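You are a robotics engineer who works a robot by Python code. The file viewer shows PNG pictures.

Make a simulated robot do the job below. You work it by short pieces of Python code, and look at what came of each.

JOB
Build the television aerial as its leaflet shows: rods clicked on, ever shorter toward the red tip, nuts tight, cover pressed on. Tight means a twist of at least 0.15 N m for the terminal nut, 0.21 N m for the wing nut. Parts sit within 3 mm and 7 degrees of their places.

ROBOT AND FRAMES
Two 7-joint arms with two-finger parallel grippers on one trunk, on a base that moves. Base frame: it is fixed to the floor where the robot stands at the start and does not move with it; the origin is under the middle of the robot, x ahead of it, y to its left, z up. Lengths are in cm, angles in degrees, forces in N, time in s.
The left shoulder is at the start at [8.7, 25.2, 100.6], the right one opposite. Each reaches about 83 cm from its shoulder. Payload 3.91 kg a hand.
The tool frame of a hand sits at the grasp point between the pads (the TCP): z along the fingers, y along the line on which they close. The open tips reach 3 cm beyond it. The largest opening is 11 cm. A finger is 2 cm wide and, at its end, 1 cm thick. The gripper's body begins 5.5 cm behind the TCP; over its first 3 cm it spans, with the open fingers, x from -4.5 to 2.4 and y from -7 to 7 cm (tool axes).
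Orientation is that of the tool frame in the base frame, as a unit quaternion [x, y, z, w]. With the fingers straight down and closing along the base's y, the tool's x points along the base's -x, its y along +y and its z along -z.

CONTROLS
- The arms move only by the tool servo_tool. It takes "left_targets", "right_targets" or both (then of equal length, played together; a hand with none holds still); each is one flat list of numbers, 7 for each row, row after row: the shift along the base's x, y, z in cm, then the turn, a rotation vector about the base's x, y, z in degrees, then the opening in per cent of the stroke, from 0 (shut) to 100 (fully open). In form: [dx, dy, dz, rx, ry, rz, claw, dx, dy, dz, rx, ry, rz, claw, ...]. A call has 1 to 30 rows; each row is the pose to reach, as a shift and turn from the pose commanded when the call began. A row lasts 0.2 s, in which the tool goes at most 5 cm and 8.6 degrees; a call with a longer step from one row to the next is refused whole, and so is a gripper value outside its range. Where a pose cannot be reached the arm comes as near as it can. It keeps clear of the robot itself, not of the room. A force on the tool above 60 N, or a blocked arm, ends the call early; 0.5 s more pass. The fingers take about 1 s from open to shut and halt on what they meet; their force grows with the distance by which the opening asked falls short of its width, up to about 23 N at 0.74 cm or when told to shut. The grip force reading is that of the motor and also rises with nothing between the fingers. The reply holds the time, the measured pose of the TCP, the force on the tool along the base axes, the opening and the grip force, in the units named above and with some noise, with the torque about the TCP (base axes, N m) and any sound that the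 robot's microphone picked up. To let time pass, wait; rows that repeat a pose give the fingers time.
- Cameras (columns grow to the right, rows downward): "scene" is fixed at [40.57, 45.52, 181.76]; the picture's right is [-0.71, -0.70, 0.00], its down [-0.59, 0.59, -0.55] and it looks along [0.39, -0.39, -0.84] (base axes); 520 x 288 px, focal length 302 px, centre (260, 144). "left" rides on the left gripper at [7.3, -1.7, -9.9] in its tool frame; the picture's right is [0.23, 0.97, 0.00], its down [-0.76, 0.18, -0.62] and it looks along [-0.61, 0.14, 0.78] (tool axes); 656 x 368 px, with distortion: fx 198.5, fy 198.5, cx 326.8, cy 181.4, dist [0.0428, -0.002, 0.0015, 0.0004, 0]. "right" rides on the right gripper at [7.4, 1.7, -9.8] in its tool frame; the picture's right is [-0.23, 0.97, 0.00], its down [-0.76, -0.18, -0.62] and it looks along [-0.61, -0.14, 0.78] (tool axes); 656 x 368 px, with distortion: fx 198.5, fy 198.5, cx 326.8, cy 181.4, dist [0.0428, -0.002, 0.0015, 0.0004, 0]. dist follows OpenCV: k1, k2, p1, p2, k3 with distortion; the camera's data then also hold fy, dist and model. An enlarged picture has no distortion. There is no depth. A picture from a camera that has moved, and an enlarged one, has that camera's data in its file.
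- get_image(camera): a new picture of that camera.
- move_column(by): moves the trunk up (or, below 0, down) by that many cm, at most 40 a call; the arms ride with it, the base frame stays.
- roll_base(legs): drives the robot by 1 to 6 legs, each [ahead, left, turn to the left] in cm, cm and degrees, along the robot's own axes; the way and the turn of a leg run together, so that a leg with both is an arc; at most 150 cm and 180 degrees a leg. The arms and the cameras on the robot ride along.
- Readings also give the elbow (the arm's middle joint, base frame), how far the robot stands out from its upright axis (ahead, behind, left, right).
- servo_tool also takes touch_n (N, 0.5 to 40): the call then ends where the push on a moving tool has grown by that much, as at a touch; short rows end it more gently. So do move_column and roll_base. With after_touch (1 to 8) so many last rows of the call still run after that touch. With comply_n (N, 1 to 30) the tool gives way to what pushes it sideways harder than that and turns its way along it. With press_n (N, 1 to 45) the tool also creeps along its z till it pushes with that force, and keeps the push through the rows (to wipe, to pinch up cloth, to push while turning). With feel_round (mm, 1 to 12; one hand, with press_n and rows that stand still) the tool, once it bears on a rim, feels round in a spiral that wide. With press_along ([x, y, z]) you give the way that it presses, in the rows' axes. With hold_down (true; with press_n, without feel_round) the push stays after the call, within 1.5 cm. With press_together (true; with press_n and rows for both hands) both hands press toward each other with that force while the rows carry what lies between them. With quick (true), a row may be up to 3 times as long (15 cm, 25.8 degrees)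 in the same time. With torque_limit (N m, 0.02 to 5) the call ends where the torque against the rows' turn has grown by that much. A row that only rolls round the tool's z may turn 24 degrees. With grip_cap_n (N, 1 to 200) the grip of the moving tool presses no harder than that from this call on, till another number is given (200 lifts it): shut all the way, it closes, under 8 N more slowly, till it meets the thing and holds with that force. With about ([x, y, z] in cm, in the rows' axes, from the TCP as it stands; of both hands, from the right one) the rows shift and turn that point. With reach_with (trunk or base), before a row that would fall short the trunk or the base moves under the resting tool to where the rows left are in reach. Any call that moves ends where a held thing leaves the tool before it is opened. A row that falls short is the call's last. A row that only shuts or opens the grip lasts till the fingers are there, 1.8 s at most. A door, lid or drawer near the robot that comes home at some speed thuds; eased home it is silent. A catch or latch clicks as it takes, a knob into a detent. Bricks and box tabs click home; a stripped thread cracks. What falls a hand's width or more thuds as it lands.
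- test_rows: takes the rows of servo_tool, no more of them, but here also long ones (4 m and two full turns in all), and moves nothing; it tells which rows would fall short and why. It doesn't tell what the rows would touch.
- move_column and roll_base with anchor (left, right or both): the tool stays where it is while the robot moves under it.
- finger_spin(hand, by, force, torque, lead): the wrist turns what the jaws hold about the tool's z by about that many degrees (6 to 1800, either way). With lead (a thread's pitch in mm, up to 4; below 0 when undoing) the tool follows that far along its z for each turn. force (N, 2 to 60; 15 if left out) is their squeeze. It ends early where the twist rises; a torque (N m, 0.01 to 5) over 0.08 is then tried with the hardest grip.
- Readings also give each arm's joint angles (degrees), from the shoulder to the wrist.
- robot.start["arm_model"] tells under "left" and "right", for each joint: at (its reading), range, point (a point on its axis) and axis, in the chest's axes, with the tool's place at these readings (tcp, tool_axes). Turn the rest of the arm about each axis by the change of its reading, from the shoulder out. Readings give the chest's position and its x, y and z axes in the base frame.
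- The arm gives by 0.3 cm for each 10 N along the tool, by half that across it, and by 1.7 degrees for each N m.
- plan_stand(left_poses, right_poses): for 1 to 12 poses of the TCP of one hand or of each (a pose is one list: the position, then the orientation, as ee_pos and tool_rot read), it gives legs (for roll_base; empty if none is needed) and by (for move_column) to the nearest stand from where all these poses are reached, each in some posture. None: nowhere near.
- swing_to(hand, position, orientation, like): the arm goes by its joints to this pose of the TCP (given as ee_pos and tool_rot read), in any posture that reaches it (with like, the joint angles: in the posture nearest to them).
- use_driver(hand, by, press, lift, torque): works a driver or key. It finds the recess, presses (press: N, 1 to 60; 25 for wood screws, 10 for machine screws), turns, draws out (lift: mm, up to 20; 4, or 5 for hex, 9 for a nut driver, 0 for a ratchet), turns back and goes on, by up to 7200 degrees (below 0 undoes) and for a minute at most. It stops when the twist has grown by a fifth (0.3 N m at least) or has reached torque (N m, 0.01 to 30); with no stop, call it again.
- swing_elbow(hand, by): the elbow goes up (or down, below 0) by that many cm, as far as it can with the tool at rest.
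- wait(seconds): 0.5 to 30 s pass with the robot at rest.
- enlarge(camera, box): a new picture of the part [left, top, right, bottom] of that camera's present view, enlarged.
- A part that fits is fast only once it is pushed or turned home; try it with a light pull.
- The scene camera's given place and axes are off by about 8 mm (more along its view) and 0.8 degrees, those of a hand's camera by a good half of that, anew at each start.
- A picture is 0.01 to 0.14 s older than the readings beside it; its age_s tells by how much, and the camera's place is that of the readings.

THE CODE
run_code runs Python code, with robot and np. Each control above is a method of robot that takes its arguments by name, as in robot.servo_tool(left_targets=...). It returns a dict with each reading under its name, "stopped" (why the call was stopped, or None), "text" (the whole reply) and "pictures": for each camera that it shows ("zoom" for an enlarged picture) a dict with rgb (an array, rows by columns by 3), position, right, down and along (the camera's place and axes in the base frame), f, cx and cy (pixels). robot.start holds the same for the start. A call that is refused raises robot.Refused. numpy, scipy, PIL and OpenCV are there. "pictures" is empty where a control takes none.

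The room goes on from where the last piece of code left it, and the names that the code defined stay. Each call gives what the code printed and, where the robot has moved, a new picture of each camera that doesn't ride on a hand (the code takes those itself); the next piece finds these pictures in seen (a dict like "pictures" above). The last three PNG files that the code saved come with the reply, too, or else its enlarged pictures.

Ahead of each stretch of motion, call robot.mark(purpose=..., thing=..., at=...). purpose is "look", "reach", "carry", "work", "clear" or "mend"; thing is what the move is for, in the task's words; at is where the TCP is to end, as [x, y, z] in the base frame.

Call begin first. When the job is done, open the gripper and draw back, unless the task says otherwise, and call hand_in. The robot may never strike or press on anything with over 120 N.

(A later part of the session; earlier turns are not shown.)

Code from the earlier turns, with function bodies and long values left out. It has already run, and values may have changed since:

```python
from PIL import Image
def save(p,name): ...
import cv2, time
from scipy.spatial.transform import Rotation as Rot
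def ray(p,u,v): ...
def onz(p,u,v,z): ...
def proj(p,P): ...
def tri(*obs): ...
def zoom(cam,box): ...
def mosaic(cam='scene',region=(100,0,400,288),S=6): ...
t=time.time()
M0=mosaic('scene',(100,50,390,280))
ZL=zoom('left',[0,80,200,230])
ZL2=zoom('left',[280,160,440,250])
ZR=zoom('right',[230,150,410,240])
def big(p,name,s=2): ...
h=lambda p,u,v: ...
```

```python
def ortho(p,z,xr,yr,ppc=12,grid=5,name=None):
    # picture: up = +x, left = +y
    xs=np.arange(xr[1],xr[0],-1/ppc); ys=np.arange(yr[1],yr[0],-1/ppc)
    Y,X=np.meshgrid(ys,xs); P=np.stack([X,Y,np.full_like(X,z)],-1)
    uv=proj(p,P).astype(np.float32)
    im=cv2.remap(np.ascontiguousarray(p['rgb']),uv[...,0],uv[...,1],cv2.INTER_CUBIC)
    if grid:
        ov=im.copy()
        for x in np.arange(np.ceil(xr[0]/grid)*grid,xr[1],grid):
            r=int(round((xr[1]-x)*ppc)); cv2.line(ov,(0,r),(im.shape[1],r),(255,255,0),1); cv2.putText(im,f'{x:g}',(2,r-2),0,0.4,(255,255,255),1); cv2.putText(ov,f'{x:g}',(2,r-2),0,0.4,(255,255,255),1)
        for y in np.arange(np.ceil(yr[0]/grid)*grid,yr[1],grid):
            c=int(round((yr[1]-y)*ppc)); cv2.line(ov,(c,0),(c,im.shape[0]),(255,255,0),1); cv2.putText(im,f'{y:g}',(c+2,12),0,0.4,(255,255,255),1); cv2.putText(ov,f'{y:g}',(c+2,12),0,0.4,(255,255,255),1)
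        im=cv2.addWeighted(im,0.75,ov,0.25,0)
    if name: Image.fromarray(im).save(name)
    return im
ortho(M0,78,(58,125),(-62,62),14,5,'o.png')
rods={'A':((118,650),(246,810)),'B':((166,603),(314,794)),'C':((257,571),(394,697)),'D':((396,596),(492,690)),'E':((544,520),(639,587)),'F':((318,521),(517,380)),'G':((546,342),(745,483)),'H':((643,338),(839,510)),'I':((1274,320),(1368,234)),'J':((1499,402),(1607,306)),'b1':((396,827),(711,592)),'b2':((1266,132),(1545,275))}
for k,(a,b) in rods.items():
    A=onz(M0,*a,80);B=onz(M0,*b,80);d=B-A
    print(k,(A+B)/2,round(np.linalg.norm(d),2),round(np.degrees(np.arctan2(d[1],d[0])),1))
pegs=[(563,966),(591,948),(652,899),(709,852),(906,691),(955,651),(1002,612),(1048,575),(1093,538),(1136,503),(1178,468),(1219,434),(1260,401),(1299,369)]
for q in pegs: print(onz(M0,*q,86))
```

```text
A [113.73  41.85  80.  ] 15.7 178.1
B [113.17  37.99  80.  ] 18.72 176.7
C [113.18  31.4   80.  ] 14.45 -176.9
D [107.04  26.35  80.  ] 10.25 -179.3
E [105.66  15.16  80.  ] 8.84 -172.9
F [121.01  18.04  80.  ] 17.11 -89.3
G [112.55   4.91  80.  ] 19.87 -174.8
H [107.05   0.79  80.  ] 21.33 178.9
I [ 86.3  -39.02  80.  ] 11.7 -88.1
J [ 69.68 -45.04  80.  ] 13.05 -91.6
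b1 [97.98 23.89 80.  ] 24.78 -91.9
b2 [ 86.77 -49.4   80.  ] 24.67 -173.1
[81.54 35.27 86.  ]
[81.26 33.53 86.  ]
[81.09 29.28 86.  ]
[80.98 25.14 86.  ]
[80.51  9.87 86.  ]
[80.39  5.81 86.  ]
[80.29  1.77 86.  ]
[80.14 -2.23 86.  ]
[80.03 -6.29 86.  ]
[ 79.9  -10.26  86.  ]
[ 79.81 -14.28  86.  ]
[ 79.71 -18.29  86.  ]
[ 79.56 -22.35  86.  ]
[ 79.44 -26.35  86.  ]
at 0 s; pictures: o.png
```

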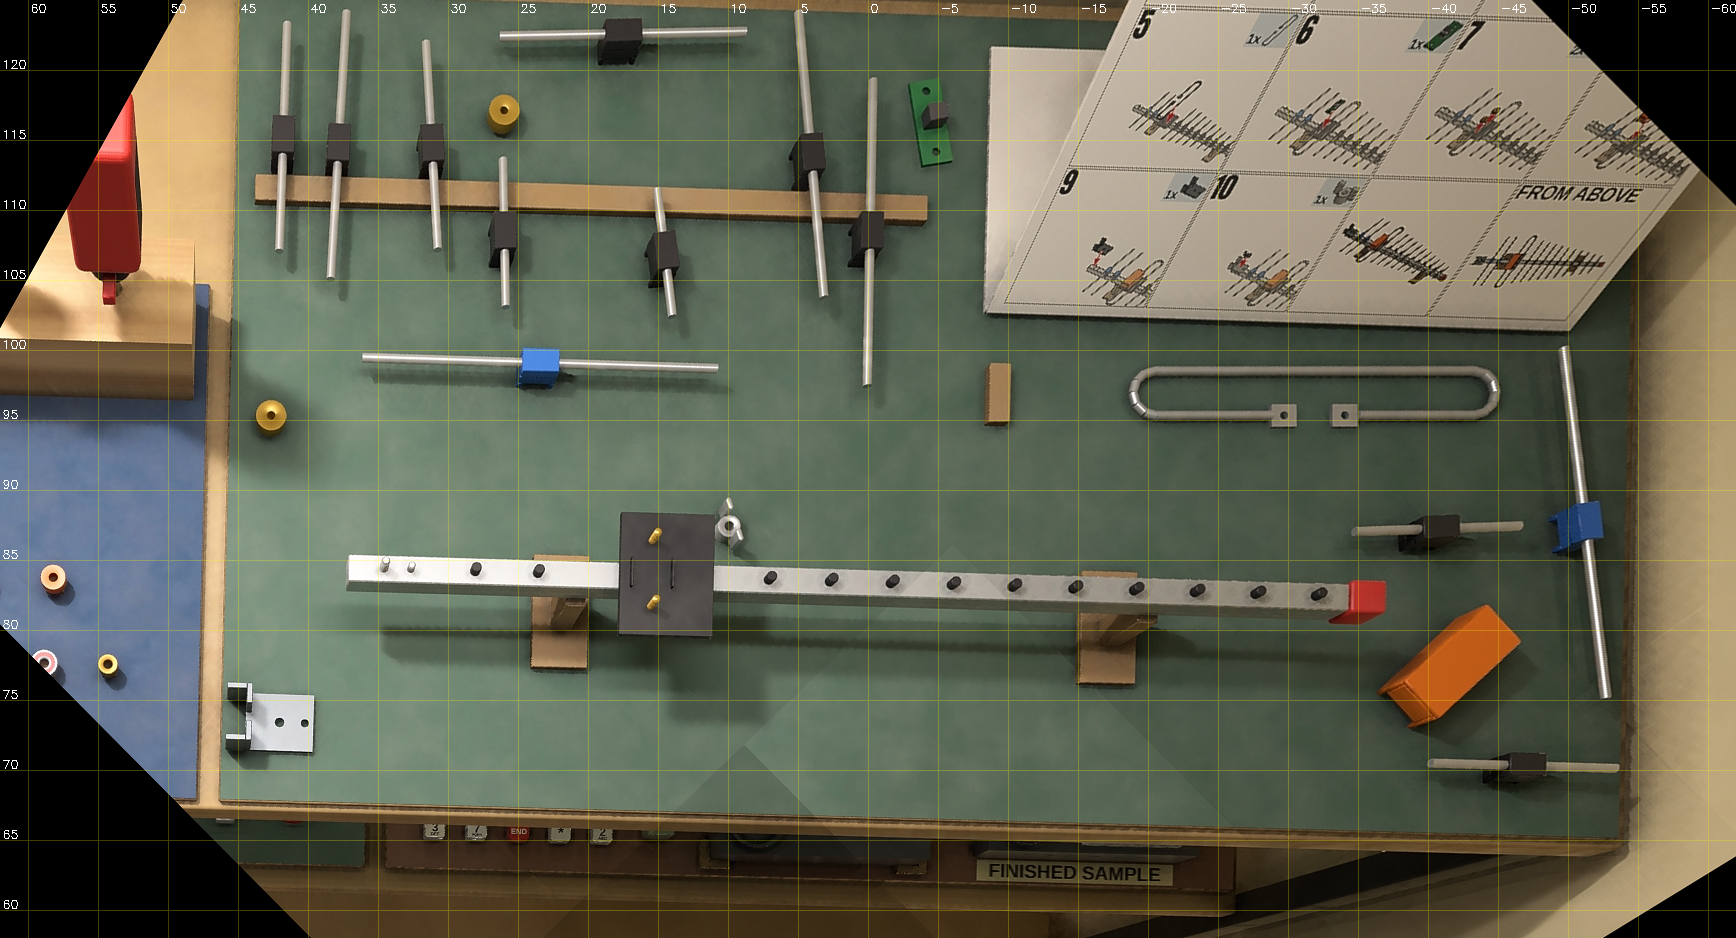

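```python
def R_tool(yaw=0,pitch=0,roll=0):
    # fingers down, closing along y at yaw 0; pitch>0 tips the fingers toward the tool's forward (-x tool) direction
    R0=Rot.from_quat([0,1,0,0])
    return Rot.from_euler('z',yaw,degrees=True)*Rot.from_euler('y',-pitch,degrees=True)*Rot.from_euler('x',roll,degrees=True)*R0
def pose(P,R): return [float(v) for v in P]+[float(v) for v in R.as_quat()]
print(R_tool(0,20).as_matrix())
for nm,P,R in [('F',(121,18,82),R_tool(90)),('F',(121,18,82),R_tool(-90)),('A',(113.7,42,82),R_tool(0)),('A',(113.7,42,82),R_tool(0,25)),('G',(112.5,5,82),R_tool(0)),('peg',(80,10,89),R_tool(0))]:
    r=robot.plan_stand(left_poses=[pose(P,R)]); print(nm,r['text'])
for nm,P,R in [('b2',(86.8,-49.4,82),R_tool(7)),('J',(69.7,-45,82),R_tool(90)),('J',(69.7,-45,82),R_tool(-90))]:
    r=robot.plan_stand(right_poses=[pose(P,R)]); print(nm,r['text'])
MW=mosaic('scene',(270,0,520,288),S=4); save(MW,'mw.png')
```

```text
[[-0.94  0.    0.34]
 [ 0.    1.    0.  ]
 [-0.34  0.   -0.94]]
F legs: [[37.5, 7.5, 0.0], [0.0, 0.0, -60.0]]
by: 0.0
F legs: [[37.5, 7.5, 0.0], [0.0, 0.0, -60.0]]
by: 0.0
A legs: [[37.5, 30.0, 0.0], [0.0, 0.0, -60.0]]
by: 0.0
A legs: [[37.5, 7.5, 0.0], [0.0, 0.0, -30.0]]
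by: 0.0
G legs: [[37.5, 0.0, 0.0], [0.0, 0.0, -60.0]]
by: 0.0
peg legs: [[22.5, -7.5, 0.0]]
by: 0.0
b2 legs: [[30.0, -7.5, 0.0]]
by: 0.0
J legs: [[15.0, 0.0, 0.0]]
by: 0.0
J legs: [[15.0, 0.0, 0.0]]
by: 0.0
at 0 s; pictures: scene, mw.png
```

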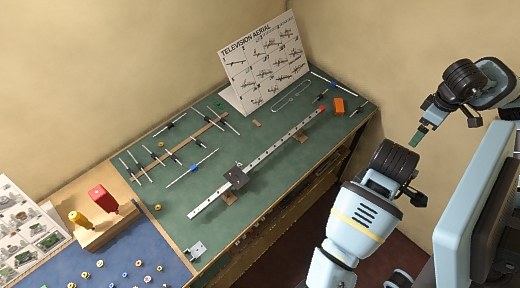

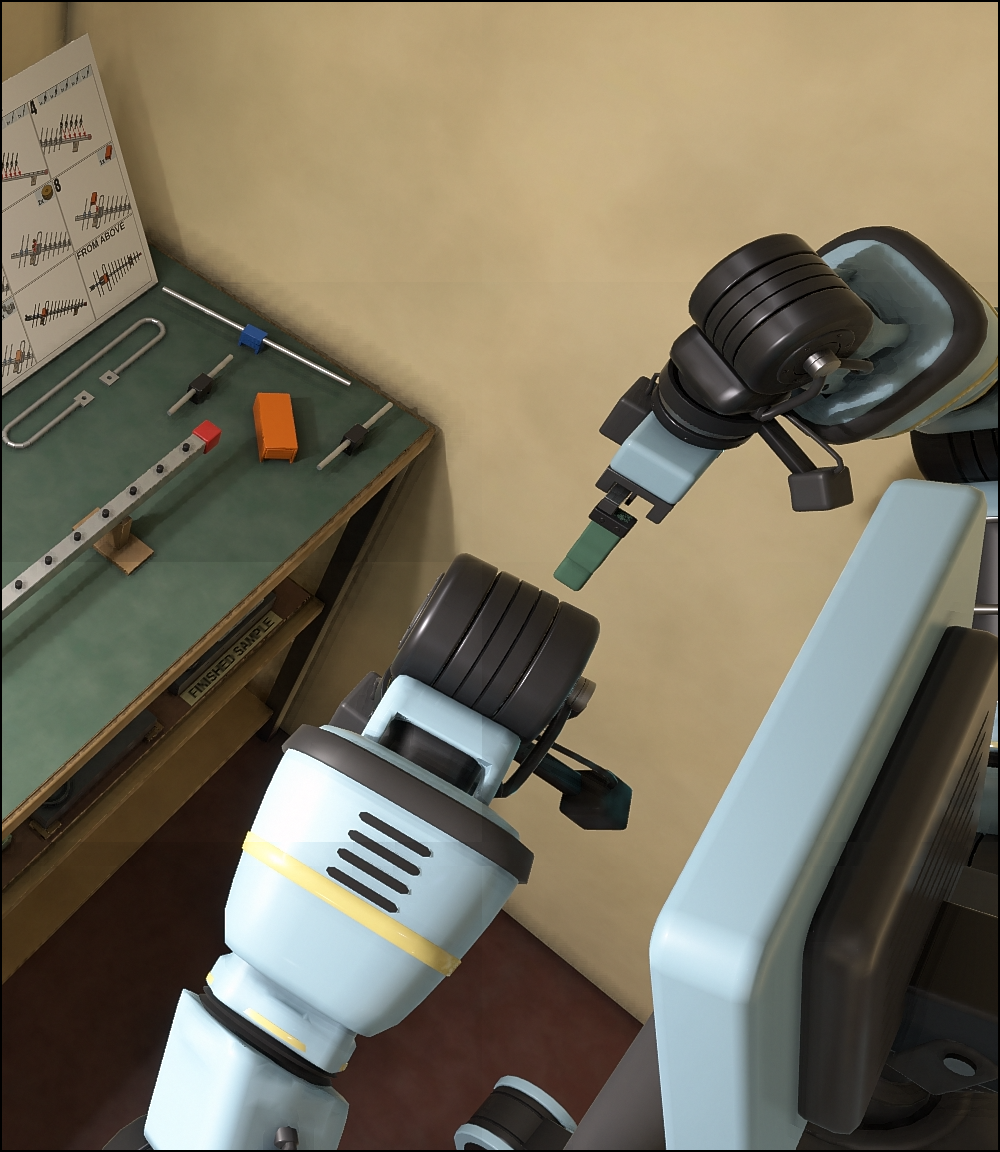

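```python
for q in [(505,912),(640,1022),(285,735)]: print('floor-wall',onz(MW,*q,0))
PR=robot.get_image(camera='right')['pictures']['right']; PL=robot.get_image(camera='left')['pictures']['left']
for q in [(500/2,2/2),(535/2,100/2),(568/2,205/2)]: print('R floor-wall',onz(PR,*q,0))
for q in [(378/2,2/2),(393/2,120/2)]: print('L floor-wall',onz(PL,*q,0))
# wall corner (vertical edge) in scene
o,d=ray(MW,66,5); print(o,d)
for y in (-55,-56,-57,-58): print(y,o+d*(y-o[1])/d[1])
print('table back edge',[onz(M0,*q,78) for q in [(5,678),(400,425),(775,185)]])
print('table right edge',[onz(M0,*q,78) for q in [(1672,343),(1400,165),(1260,80)]])
print('table front edge',[onz(M0,*q,78) for q in [(1672,345),(1100,880),(590,1340)]])
print('leaflet',onz(M0,875,400,78),onz(M0,1257,125,78),onz(M0,709,261,78))
print(robot.start['text'])
```

```text
floor-wall [ 22.44 -53.85   0.  ]
floor-wall [  0.06 -53.39   0.  ]
floor-wall [ 63.94 -54.38   0.  ]
R floor-wall [ 21.85 -55.87   0.  ]
R floor-wall [ 40.13 -55.84   0.  ]
R floor-wall [ 66.15 -57.06   0.  ]
L floor-wall [ 44.28 -55.92   0.  ]
L floor-wall [ 67.53 -57.1    0.  ]
[ 40.57  45.52 181.76] [ 0.54 -0.66 -0.52]
-55 [123.28 -55.   102.19]
-56 [124.1  -56.   101.39]
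-57 [124.92 -57.   100.6 ]
-58 [125.75 -58.    99.81]
table back edge [array([126.55,  47.87,  78.  ]), array([125.36,  17.26,  78.  ]), array([123.97, -17.77,  78.  ])]
table right edge [array([ 64.59, -53.8 ,  78.  ]), array([ 90.18, -54.4 ,  78.  ]), array([104.41, -54.12,  78.  ])]
table front edge [array([ 64.48, -53.64,  78.  ]), array([65.91,  7.76, 78.  ]), array([67.49, 46.44, 78.  ])]
leaflet [102.74  -8.39  78.  ] [101.19 -49.86  78.  ] [121.57  -8.79  78.  ]
time_s: 0.0
left_ee_pos: [42.64, 7.5, 114.02]
left_tool_rot: [0.0, 1.0, 0.0, 0.001]
left_ft_force: [0.7, 0.4, 0.5]
left_moment: [-0.02, 0.0, -0.02]
left_width: 10.96
left_grip_force: 0.1
left_joint angles: [157.9, 19.9, -74.0, 88.1, -57.1, 115.2, -99.8]
left_elbow: [35.4, 33.95, 118.93]
right_ee_pos: [42.87, -25.48, 112.67]
right_tool_rot: [0.002, 1.0, 0.0, 0.0]
right_ft_force: [-0.7, 0.0, -0.2]
right_moment: [-0.05, 0.0, 0.0]
right_width: 10.99
right_grip_force: 0.1
right_joint angles: [167.1, 47.4, -89.1, 98.8, -54.8, 115.2, -120.1]
right_elbow: [27.06, -47.87, 116.86]
trunk travel left (down, up): [-26.5, 24.9]
robot x, y, heading: [-0.1, 0.4, 0.0]
stands out: [47.9, 32.0, 41.1, 54.5]
chest position: [6.99, -0.04, 101.72]
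chest axes: [[0.8148, 0.0, -0.5797], [0.0, 1.0, 0.0], [0.5797, 0.0, 0.8148]]
at 0 s; pictures: none, as the robot has not moved
```

```python
def crop(p,box,s=4):
    x0,y0,x1,y1=box
    return cv2.resize(p['rgb'][y0:y1,x0:x1],None,fx=s,fy=s,interpolation=cv2.INTER_CUBIC)
def gam(im,g=0.6): return (255*(im/255.)**g).astype(np.uint8)
Image.fromarray(gam(crop(M0,(640,640,960,950),4),0.7)).save('a.png')
Image.fromarray(gam(crop(M0,(1250,160,1630,420),4),0.6)).save('b.png')
t1=np.hstack([crop(M0,(480,1120,660,1290),4),crop(M0,(500,880,680,1050),4)])
t2=np.hstack([crop(M0,(460,610,640,780),4),crop(M0,(610,280,790,450),4)])
Image.fromarray(gam(np.vstack([t1,t2]),0.7)).save('c.png')
```

```text
at 0 s; pictures: a.png, b.png, c.png
```

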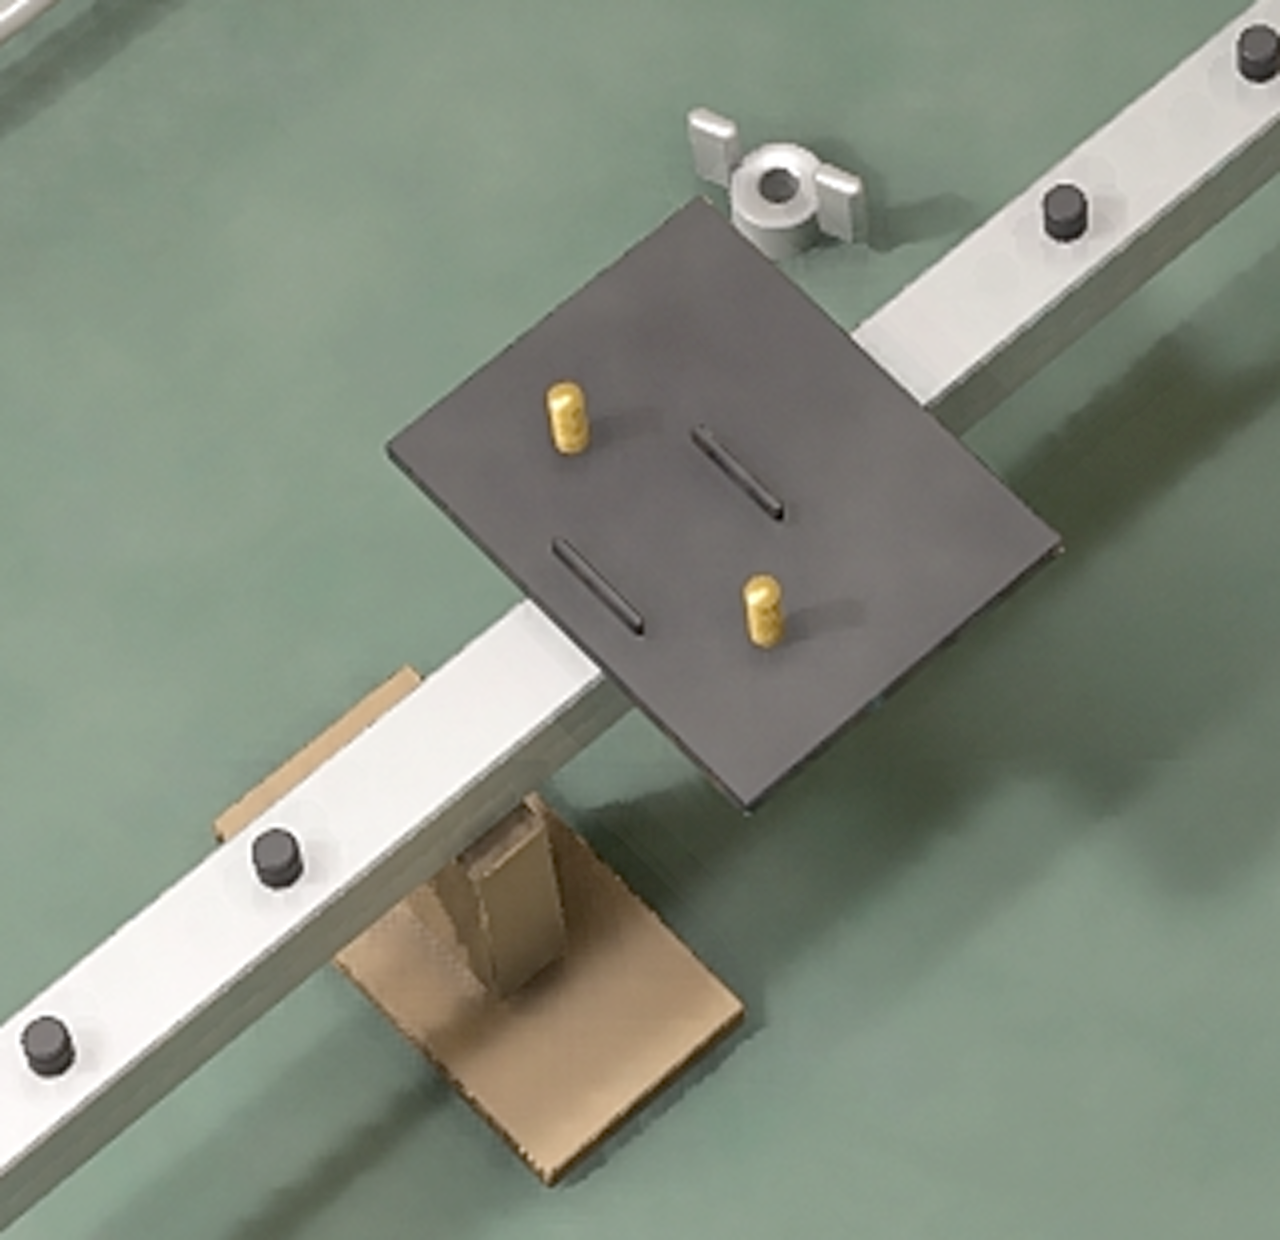

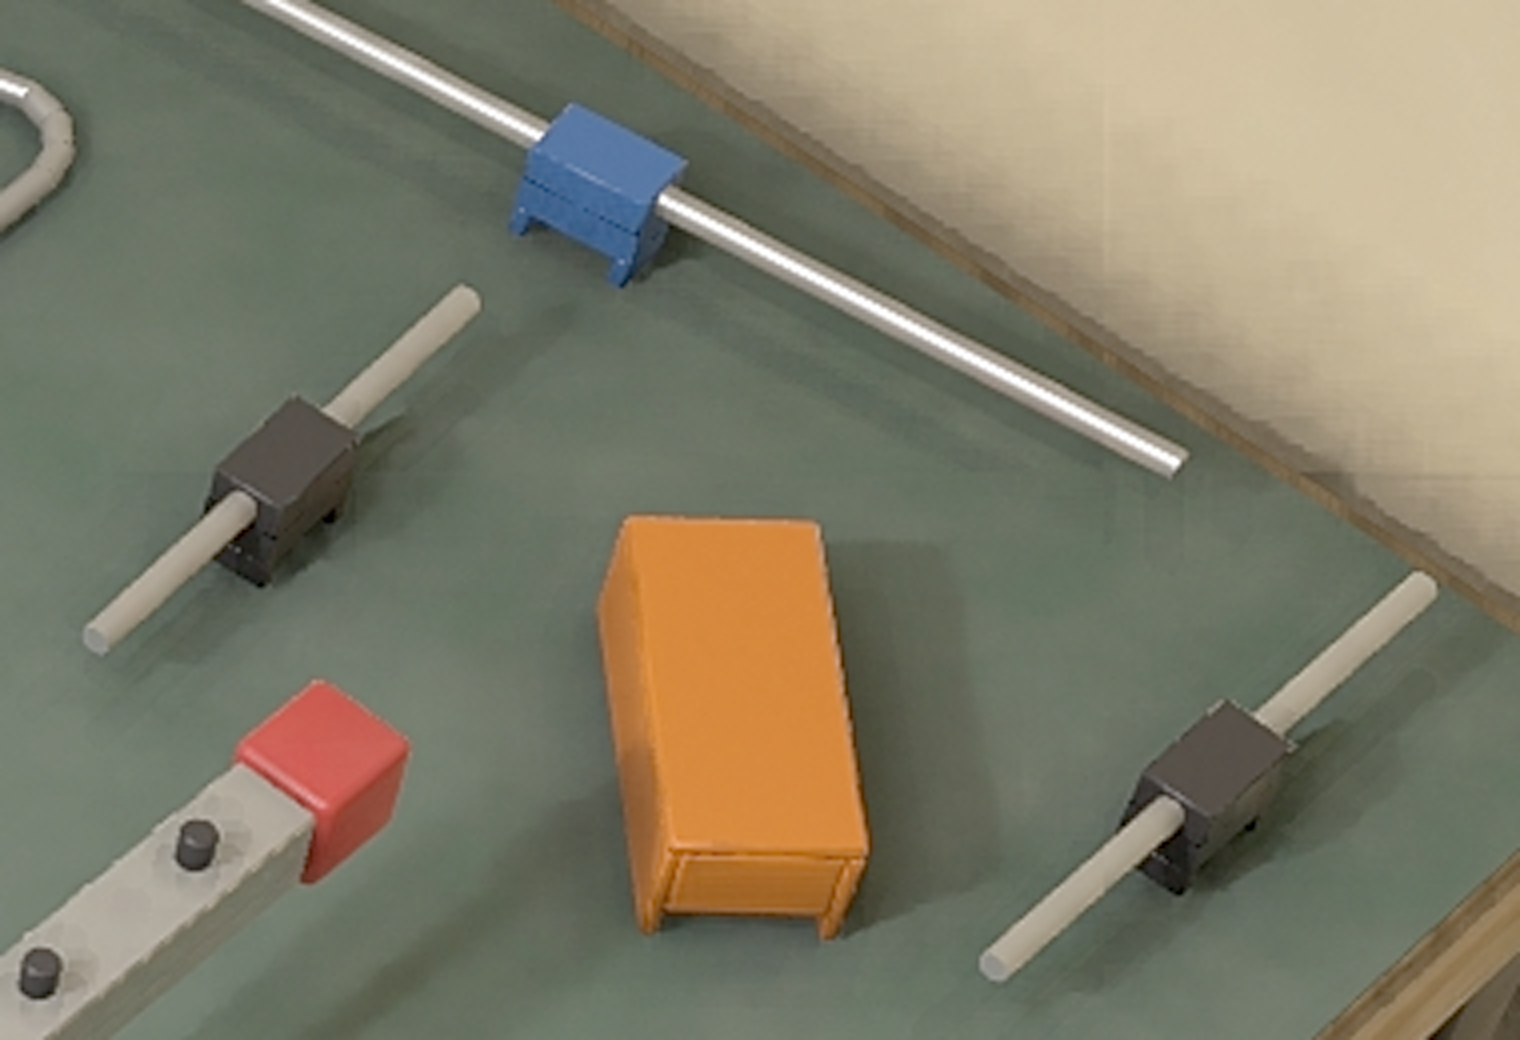

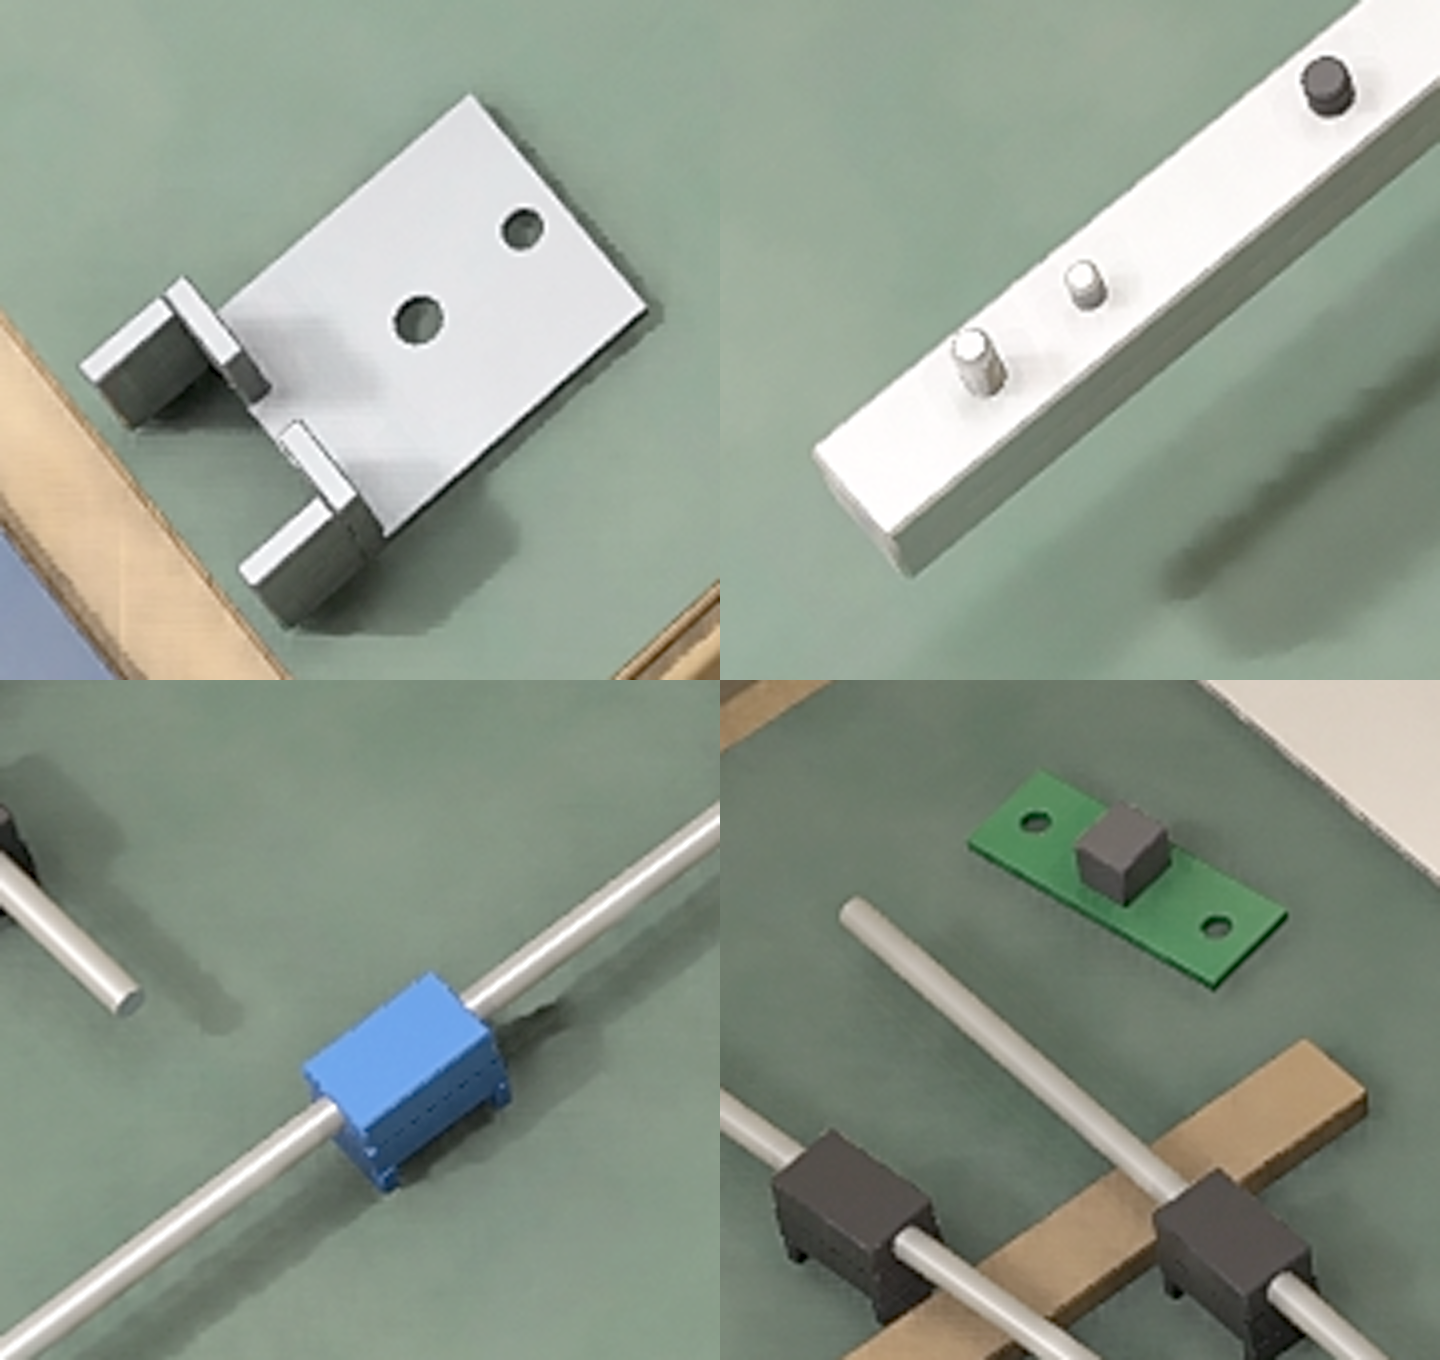

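```python
def vert(p,foot,top,zf):
    F=onz(p,*foot,zf); o,d=ray(p,*top)
    t=np.dot(F[:2]-o[:2],d[:2])/np.dot(d[:2],d[:2]); return F,(o+t*d)
def cc(off,s=4,po=(0,0)): return lambda u,v:(off[0]+(u-po[0]+.5)/s-.5,off[1]+(v-po[1]+.5)/s-.5)
c=cc((460,610),4,(0,680))
print('b1 vert',vert(M0,c(385,1192),c(365,1134),78), vert(M0,c(510,1098),c(492,1035),78))
for q in [(303,1070),(430,973),(492,1035),(365,1134)]: print(onz(M0,*c(*q),80.6))
c=cc((1250,160))
print('b2 vert',vert(M0,c(620,286),c(643,207),78),vert(M0,c(513,235),c(528,160),78))
for q in [(575,103),(688,162),(643,207),(528,160)]: print(onz(M0,*c(*q),80.6))
print('cover',vert(M0,c(648,936),c(665,848),78),vert(M0,c(832,940),c(868,850),78))
for q in [(625,517),(820,522),(868,850),(665,848)]: print(onz(M0,*c(*q),81))
c=cc((640,640))
print('rest',[onz(M0,*c(*q),78.4) for q in [(745,1010),(550,1175),(215,828),(412,666)]])
print('plate',[onz(M0,*c(*q),85.5) for q in [(702,197),(1062,542),(747,805),(386,447)]])
print('studs',vert(M0,c(571,440),c(565,395),85.5),vert(M0,c(766,632),c(762,590),85.5))
print('ribs',[onz(M0,*c(*q),85.8) for q in [(697,430),(779,508),(558,543),(638,622)]])
print('wing',onz(M0,*c(778,185),79),onz(M0,*c(695,117),80),onz(M0,*c(858,185),80))
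c=cc((480,1120))
print('bracket',[onz(M0,*c(*q),78.3) for q in [(470,95),(648,308),(385,535),(418,320),(522,229)]])
print(vert(M0,c(290,627),c(255,590),78),vert(M0,c(133,428),c(95,387),78))
c=cc((500,880),4,(720,0))
print('boom end',vert(M0,c(910,576),c(892,537),83.5),[onz(M0,*c(*q),85.2) for q in [(812,450),(892,537),(983,378),(1087,293),(1329,93)]])
c=cc((610,280),4,(720,680))
print('pcb',[onz(M0,*c(*q),78.2) for q in [(1042,770),(1288,912),(1213,983),(968,843),(1035,822),(1215,927)]])
print(vert(M0,c(1127,905),c(1118,870),78.2))
print('nuts',onz(M0,365,565,79.3),onz(M0,346,942,79.3))
print('loop',onz(M0,1146,297,78.3),onz(M0,1184,266,78.3))
```

```text
b1 vert (array([97.39, 25.15, 78.  ]), array([97.38, 25.11, 79.93])) (array([97.31, 22.65, 78.  ]), array([97.28, 22.59, 80.06]))
[98.61 25.22 80.6 ]
[98.57 22.7  80.6 ]
[96.98 22.71 80.6 ]
[97.   25.24 80.6 ]
b2 vert (array([ 85.56, -48.89,  78.  ]), array([ 85.56, -48.89,  80.16])) (array([ 87.86, -48.51,  78.  ]), array([ 87.95, -48.46,  80.02]))
[ 87.97 -49.77  80.6 ]
[ 85.47 -50.04  80.6 ]
[ 85.37 -48.48  80.6 ]
[ 87.68 -47.92  80.6 ]
cover (array([ 75.41, -36.32,  78.  ]), array([ 75.6 , -36.24,  80.43])) (array([ 72.98, -38.61,  78.  ]), array([ 72.93, -38.63,  80.6 ]))
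[ 80.67 -41.58  81.  ]
[ 78.05 -44.01  81.  ]
[ 72.81 -38.29  81.  ]
[ 75.4  -35.78  81.  ]
rest [array([77.13, 20.25, 78.4 ]), array([77.27, 24.12, 78.4 ]), array([85.15, 23.97, 78.4 ]), array([85.05, 20.  , 78.4 ])]
plate [array([84.74, 13.47, 85.5 ]), array([76.71, 13.68, 85.5 ]), array([76.92, 19.81, 85.5 ]), array([84.96, 19.65, 85.5 ])]
studs (array([83.09, 17.64, 85.5 ]), array([83.08, 17.62, 86.92])) (array([78.73, 17.75, 85.5 ]), array([78.72, 17.73, 86.87]))
ribs [array([81.76, 16.3 , 85.8 ]), array([79.95, 16.32, 85.8 ]), array([81.84, 19.  , 85.8 ]), array([80.06, 19.04, 85.8 ])]
wing [87.02 10.28 79.  ] [88.43 10.71 80.  ] [85.65  9.72 80.  ]
bracket [array([75.24, 39.62, 78.3 ]), array([71.2 , 39.73, 78.3 ]), array([71.42, 44.2 , 78.3 ]), array([73.34, 42.08, 78.3 ]), array([73.28, 40.28, 78.3 ])]
(array([71.48, 45.86, 78.  ]), array([71.48, 45.88, 80.36])) (array([75.09, 45.75, 78.  ]), array([75.09, 45.78, 80.38]))
boom end (array([80.6 , 37.72, 83.5 ]), array([80.6 , 37.67, 85.02])) [array([82.28, 37.69, 85.2 ]), array([80.52, 37.68, 85.2 ]), array([81.42, 35.39, 85.2 ]), array([81.37, 33.59, 85.2 ]), array([81.26, 29.3 , 85.2 ])]
pcb [array([119.27,  -4.96,  78.2 ]), array([113.37,  -5.91,  78.2 ]), array([113.08,  -3.8 ,  78.2 ]), array([118.88,  -2.81,  78.2 ]), array([118.38,  -4.03,  78.2 ]), array([114.07,  -4.71,  78.2 ])]
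(array([115.63,  -3.91,  78.2 ]), array([115.65,  -3.87,  79.2 ]))
nuts [116.18  26.3   79.3 ] [94.74 42.7  79.3 ]
loop [ 95.17 -29.46  78.3 ] [ 95.19 -33.84  78.3 ]
at 0 s; pictures: none, as the robot has not moved
```

```python
for z in (0,8,15,25): print(z,onz(MW,510,1100,z),onz(MW,455,1140,z))
MB=mosaic('scene',(280,200,520,288),S=4); Image.fromarray(gam(MB['rgb'],0.6)).save('a.png')
MG=mosaic('scene',(390,40,520,160),S=6)
im=gam(MG['rgb'],0.7).copy()
Rr=Rot.from_quat(robot.start['right_tool_rot']); tcp=np.array(robot.start['right_ee_pos'])
for q in [(0,5.5,3),(0,0,0),(2.4,7,-5.5),(-4.5,7,-5.5),(2.4,7,-8.5),(-4.5,7,-8.5),(7.4,1.7,-9.8),(0,0,-19)]:
    u,v=proj(MG,tcp+Rr.apply(q)); cv2.circle(im,(int(u),int(v)),3,(255,0,0),-1); cv2.putText(im,str(q),(int(u)+4,int(v)),0,0.35,(255,0,0),1)
Image.fromarray(im).resize((im.shape[1]*2,im.shape[0]*2)).save('b.png')
for X in (100,105,110,115,120,123):
    for Y in (25,):
        print(X,Y,robot.plan_stand(left_poses=[pose((X,Y,82),R_tool(0))])['text'].replace('\n',' '))
print(robot.plan_stand(left_poses=[pose((116.2,26.3,81.3),R_tool(0)),pose((81,29,89),R_tool(0))],right_poses=[pose((96.8,-31,81.2),R_tool(90))])['text'])
```

```text
0 [  7.87 -30.84   0.  ] [ 10.55 -20.97   0.  ]
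8 [  9.31 -27.47   8.  ] [ 11.87 -18.04   8.  ]
15 [ 10.57 -24.53  15.  ] [ 13.02 -15.48  15.  ]
25 [ 12.37 -20.33  25.  ] [ 14.68 -11.82  25.  ]
100 25 legs: [[37.5, 0.0, 0.0], [0.0, 0.0, -15.0]] by: 0.0
105 25 legs: [[37.5, 0.0, 0.0], [0.0, 0.0, -15.0]] by: -10.0
110 25 legs: [[37.5, 7.5, 0.0], [0.0, 0.0, -30.0]] by: -10.0
115 25 legs: [[37.5, 15.0, 0.0], [0.0, 0.0, -60.0]] by: 0.0
120 25 legs: [[37.5, 15.0, 0.0], [0.0, 0.0, -60.0]] by: 0.0
123 25 legs: [[37.5, 15.0, 0.0], [0.0, 0.0, -60.0]] by: 0.0
legs: None
by: None
at 0 s; pictures: scene, a.png, b.png
```

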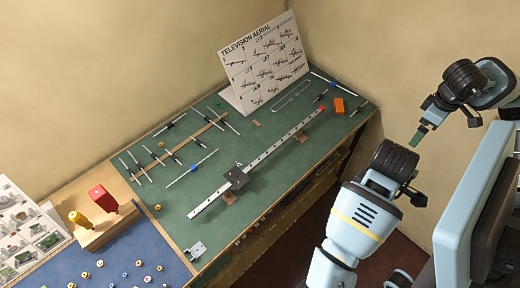

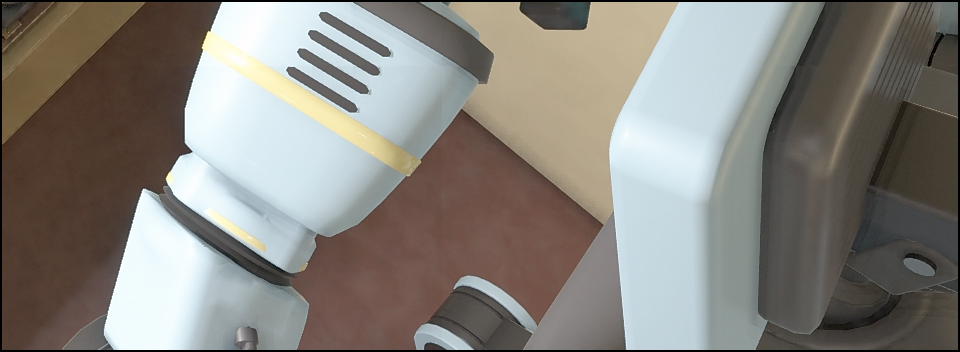

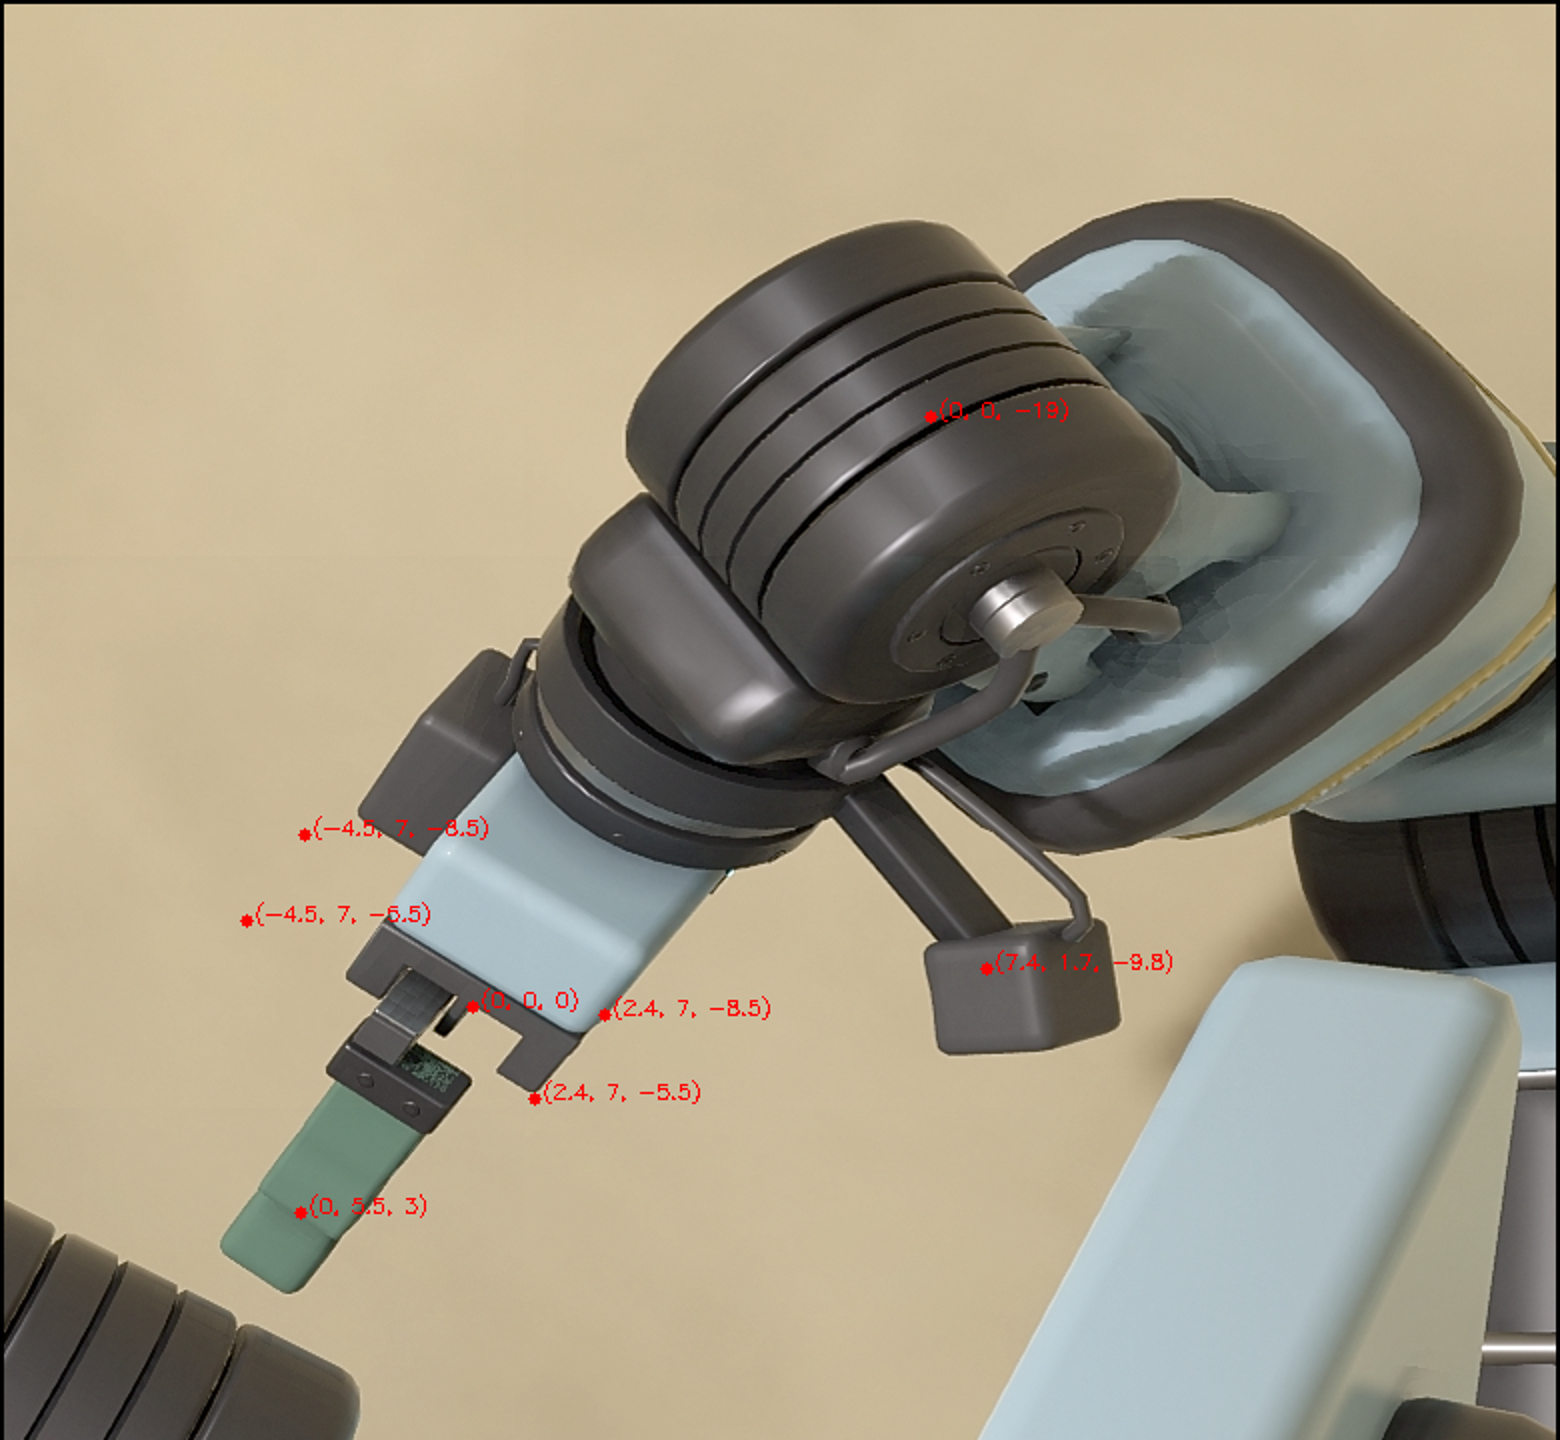

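```python
S=robot.start
AM=S['arm_model']
def fk(hand,q,chest=None,full=False):
    m=AM[hand]; T=np.eye(4); pts=[]
    for i in range(7):
        a=np.array(m['axis'][i]);a/=np.linalg.norm(a);p=np.array(m['point'][i])
        pts.append(T[:3,:3]@p+T[:3,3])
        R=Rot.from_rotvec(a*np.radians(q[i]-m['at'][i])).as_matrix()
        E=np.eye(4);E[:3,:3]=R;E[:3,3]=p-R@p;T=T@E
    P=T[:3,:3]@np.array(m['tcp'])+T[:3,3]; Rm=T[:3,:3]@np.array(m['tool_axes']).T
    if chest is not None:
        cp,cR=chest; P=cp+cR@P; Rm=cR@Rm; pts=[cp+cR@x for x in pts]
    return (P,Rm,np.array(pts)) if full else (P,Rm)
def chest_of(r): return np.array(r['chest position']),np.array(r['chest axes']).T
ch0=chest_of(S)
for hd in ('left','right'):
    P,Rm,pts=fk(hd,S[hd+'_joint angles'],ch0,True); print(P,S[hd+'_ee_pos']);print(Rm);print(pts)
    for e in (2,10,20,30,60,144):
        q=list(S[hd+'_joint angles']);q[3]=e; _,_,pts=fk(hd,q,ch0,True); print(e,np.linalg.norm(pts[5]-pts[1]))
p0=np.array(S['left_ee_pos'])
for X in (60,66,69,71,73,76,80,85):
    d=np.array([X,25,82])-p0
    r=robot.test_rows(left_targets=[*d,0,0,0,100]); print(X,r['text'])
```

```text
[ 42.49   7.5  114.1 ] [42.64, 7.5, 114.02]
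[[-1.  0. -0.]
 [ 0.  1.  0.]
 [ 0.  0. -1.]]
[[  8.62  18.16 100.56]
 [  8.62  25.16 100.56]
 [ 16.54  28.56 105.6 ]
 [ 35.4   33.78 118.59]
 [ 39.29  26.12 124.23]
 [ 42.52   7.49 133.1 ]
 [ 42.51   7.49 127.6 ]]
2 64.09133475280309
10 64.27648495716788
20 64.06830729384271
30 63.373330237835766
60 58.43911889478875
144 25.604083348922103
[ 42.81 -25.56 112.7 ] [42.87, -25.48, 112.67]
[[-1.  0.  0.]
 [ 0.  1.  0.]
 [-0.  0. -1.]]
[[  8.62 -18.24 100.56]
 [  8.62 -25.24 100.56]
 [ 13.67 -32.59 105.06]
 [ 27.07 -47.71 117.04]
 [ 33.29 -41.89 122.79]
 [ 42.8  -25.57 131.7 ]
 [ 42.81 -25.57 126.2 ]]
2 64.09630417862724
10 64.28028444858116
20 64.07060738453885
30 63.37410377775892
60 58.43531277848572
144 25.590591731193744
60 every row is in reach
66 every row is in reach
69 every row is in reach
71 every row is in reach
73 every row is in reach
76 left hand would fall short: row 1 (row 1: joint 7 at its end (1 is at the shoulder); short by 4.5 cm and 0.0 degrees; no clear posture reaches the last pose from here; it does with the base 10.0 cm ahead and 0.0 to the left; it does with the tool turned by [0.0, -30.0, 0.0] degrees about the base axes; with reach_with the robot looks for a place from which the rows are in reach)
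80 left hand would fall short: row 1 (row 1: joint 7 at its end (1 is at the shoulder); short by 10.3 cm and 0.0 degrees; no clear posture reaches the last pose from here; it does with the base 10.0 cm ahead and 0.0 to the left and the trunk moved by -15.0; with reach_with the robot looks for a place from which the rows are in reach)
85 left hand would fall short: row 1 (row 1: the arm is stretched; short by 17.2 cm and 0.0 degrees; no clear posture reaches the last pose from here; it does with the base 20.0 cm ahead and 0.0 to the left; with reach_with the robot looks for a place from which the rows are in reach)
at 0 s; pictures: scene
```

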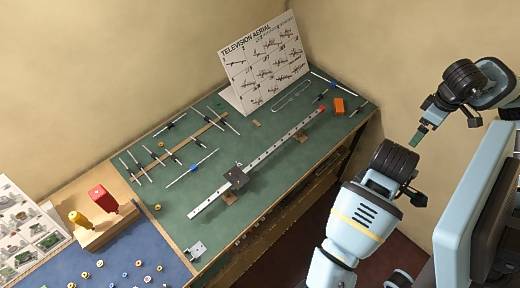

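```python
for P in [(20,130,82),(-60,25,82),(130,25,82),(135,25,82),(125,60,82),(110,80,82),(100,-30,82)]:
    print(P,robot.plan_stand(left_poses=[pose(P,R_tool(0))])['text'].replace('\n',' '))
for L,Rr_ in [([(100,25,82)],[(100,-25,82)]),([(105,25,82)],[(105,-25,82)]),([(109,25,82)],[(109,-25,82)]),([(112,25,82)],[(112,-25,82)]),([(115,25,82)],[(115,-25,82)]),([(118,25,82)],[(118,-25,82)])]:
    print(L,robot.plan_stand(left_poses=[pose(P,R_tool(0)) for P in L],right_poses=[pose(P,R_tool(0)) for P in Rr_])['text'].replace('\n',' '))
# bench front: shelf and bottom board
print(tri((M0,1505,603),h(ZL,762,18)))
print('bottom board',tri((M0,1428,770),(PL,395/2,138/2)), tri((M0,1428,770),(PR,580/2,212/2)))
print('leg foot',onz(M0,1420,808,0),onz(PL,400/2,125/2,0))
```

```text
(20, 130, 82) legs: [[0.0, 60.0, 0.0]] by: 0.0
(-60, 25, 82) legs: [[-22.5, 0.0, 0.0]] by: 0.0
(130, 25, 82) legs: None by: None
(135, 25, 82) legs: None by: None
(125, 60, 82) legs: None by: None
(110, 80, 82) legs: [[37.5, 60.0, 0.0], [0.0, 0.0, -30.0]] by: -10.0
(100, -30, 82) legs: [[37.5, -22.5, 0.0], [0.0, 0.0, -30.0]] by: 0.0
[(100, 25, 82)] legs: [[37.5, 0.0, 0.0]] by: -10.0
[(105, 25, 82)] legs: [[37.5, 0.0, 0.0]] by: -10.0
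[(109, 25, 82)] legs: None by: None
[(112, 25, 82)] legs: None by: None
[(115, 25, 82)] legs: None by: None
[(118, 25, 82)] legs: None by: None
(array([ 65.6 , -47.46,  48.37]), [0.564, 0.564])
bottom board (array([ 65.02, -45.24,  21.53]), [1.074, 1.074]) (array([ 67.05, -52.68,   6.23]), [0.127, 0.127])
leg foot [ 65.69 -51.71   0.  ] [ 68.28 -55.55   0.  ]
at 0 s; pictures: scene
```

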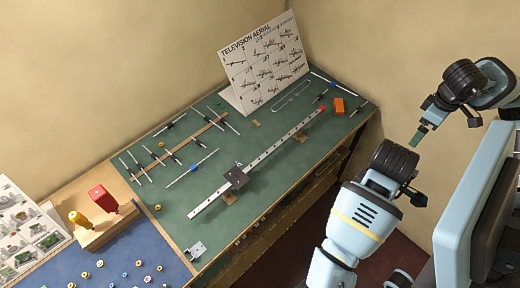

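```python
o,d=ray(M0,706,12)
for y in (-8,-8.5,-9): print('leaflet top-left',o+d*(y-o[1])/d[1])
o,d=ray(MW,88,35)
for y in (-49.9,-50.3): print('leaflet top-right',o+d*(y-o[1])/d[1])
from scipy.optimize import least_squares
def chest_at(x,y,hd,ch=ch0,base0=(-0.1,0.4)):
    Rz=Rot.from_euler('z',hd,degrees=True).as_matrix()
    return np.array([x,y,0])+Rz@(ch[0]-np.array([base0[0],0,0])), Rz@ch[1]
def ik(hand,P,R,chest,q0,w=0.002,elb=None):
    lo,hi=np.array(AM[hand]['range']).T; q0=np.clip(np.array(q0,float),lo+.01,hi-.01)
    def f(q):
        p,Rm,pts=fk(hand,q,chest,True)
        return np.r_[p-P,np.degrees((Rot.from_matrix(Rm)*R.inv()).as_rotvec())*0.5,w*(q-q0)]
    s=least_squares(f,q0,bounds=(lo,hi)); p,Rm,pts=fk(hand,s.x,chest,True)
    return s.x,np.linalg.norm(s.fun[:6]),pts
def track(hand,poses,chest,q0,n=6):
    q=np.array(q0,float); p,Rm=fk(hand,q,chest); R0=Rot.from_matrix(Rm)
    for nm,P,R in poses:
        P=np.array(P,float); rv=(R*R0.inv()).as_rotvec()
        for t in np.linspace(0,1,n+1)[1:]:
            q,e,pts=ik(hand,p+(P-p)*t,Rot.from_rotvec(rv*t)*R0,chest,q)
        print(nm,np.round(q),round(e,2),'elbow',np.round(pts[3])); p=P;R0=R
    return q
c1=chest_at(37.5,13,0); c2=chest_at(37.5,13,-30)
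q=track('left',[('wing',(87,10,81.5),R_tool(-100)),('b1',(98,24,82),R_tool(-92)),('peg',(81,29,88.5),R_tool(-179))],c1,S['left_joint angles'])
print()
q=track('left',[('wing',(87,10,81.5),R_tool(100)),('b1',(98,24,82),R_tool(88)),('peg',(81,29,88.5),R_tool(179))],c1,S['left_joint angles'])
print()
q=track('left',[('b1',(98,24,82),R_tool(-92)),('peg',(81,29,88.5),R_tool(0))],c1,S['left_joint angles'])
print()
q=track('right',[('b2',(86.8,-49,82),R_tool(7,0,-12)),('peg',(81,25,88.5),R_tool(0))],c1,S['right_joint angles'])
print(R_tool(0,0,-12).as_matrix())
```

```text
leaflet top-left [116.08  -8.   105.53]
leaflet top-left [116.78  -8.5  104.82]
leaflet top-left [117.49  -9.   104.11]
leaflet top-right [115.68 -49.9  104.25]
leaflet top-right [116.   -50.3  103.92]
wing [ 140.    8. -106.  106.  -90.   73. -172.] 8.43 elbow [ 79.  40. 108.]
b1 [ 160.   11. -142.  109.  -90.   39. -172.] 13.16 elbow [ 75.  43. 117.]
peg [ 170.   -3. -147.  144. -152.   31. -172.] 21.95 elbow [ 72.  35. 122.]

wing [ 138.    7. -105.   90.  -77.   77.    0.] 0.0 elbow [ 79.  39. 107.]
b1 [ 136.   20. -106.   78.  -78.   80.  -37.] 0.0 elbow [ 78.  47. 106.]
peg [ 155.   40. -112.  121.  -71.   77.   74.] 0.0 elbow [ 70.  57. 113.]

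b1 [ 160.   11. -142.  109.  -90.   39. -172.] 13.16 elbow [ 75.  43. 117.]
peg [ 132.   43.  -84.  121.  -81.   96. -100.] 0.0 elbow [ 73.  58. 104.]

b2 [ 170.   74. -147.   89.  -94.   77. -172.] 2.9 elbow [ 56. -44. 106.]
peg [ 155.   -9. -109.   85.  -57.   72.  -97.] 0.0 elbow [ 75.  -4. 116.]
[[-1.    0.    0.  ]
 [ 0.    0.98 -0.21]
 [-0.   -0.21 -0.98]]
at 0 s; pictures: none, as the robot has not moved
```

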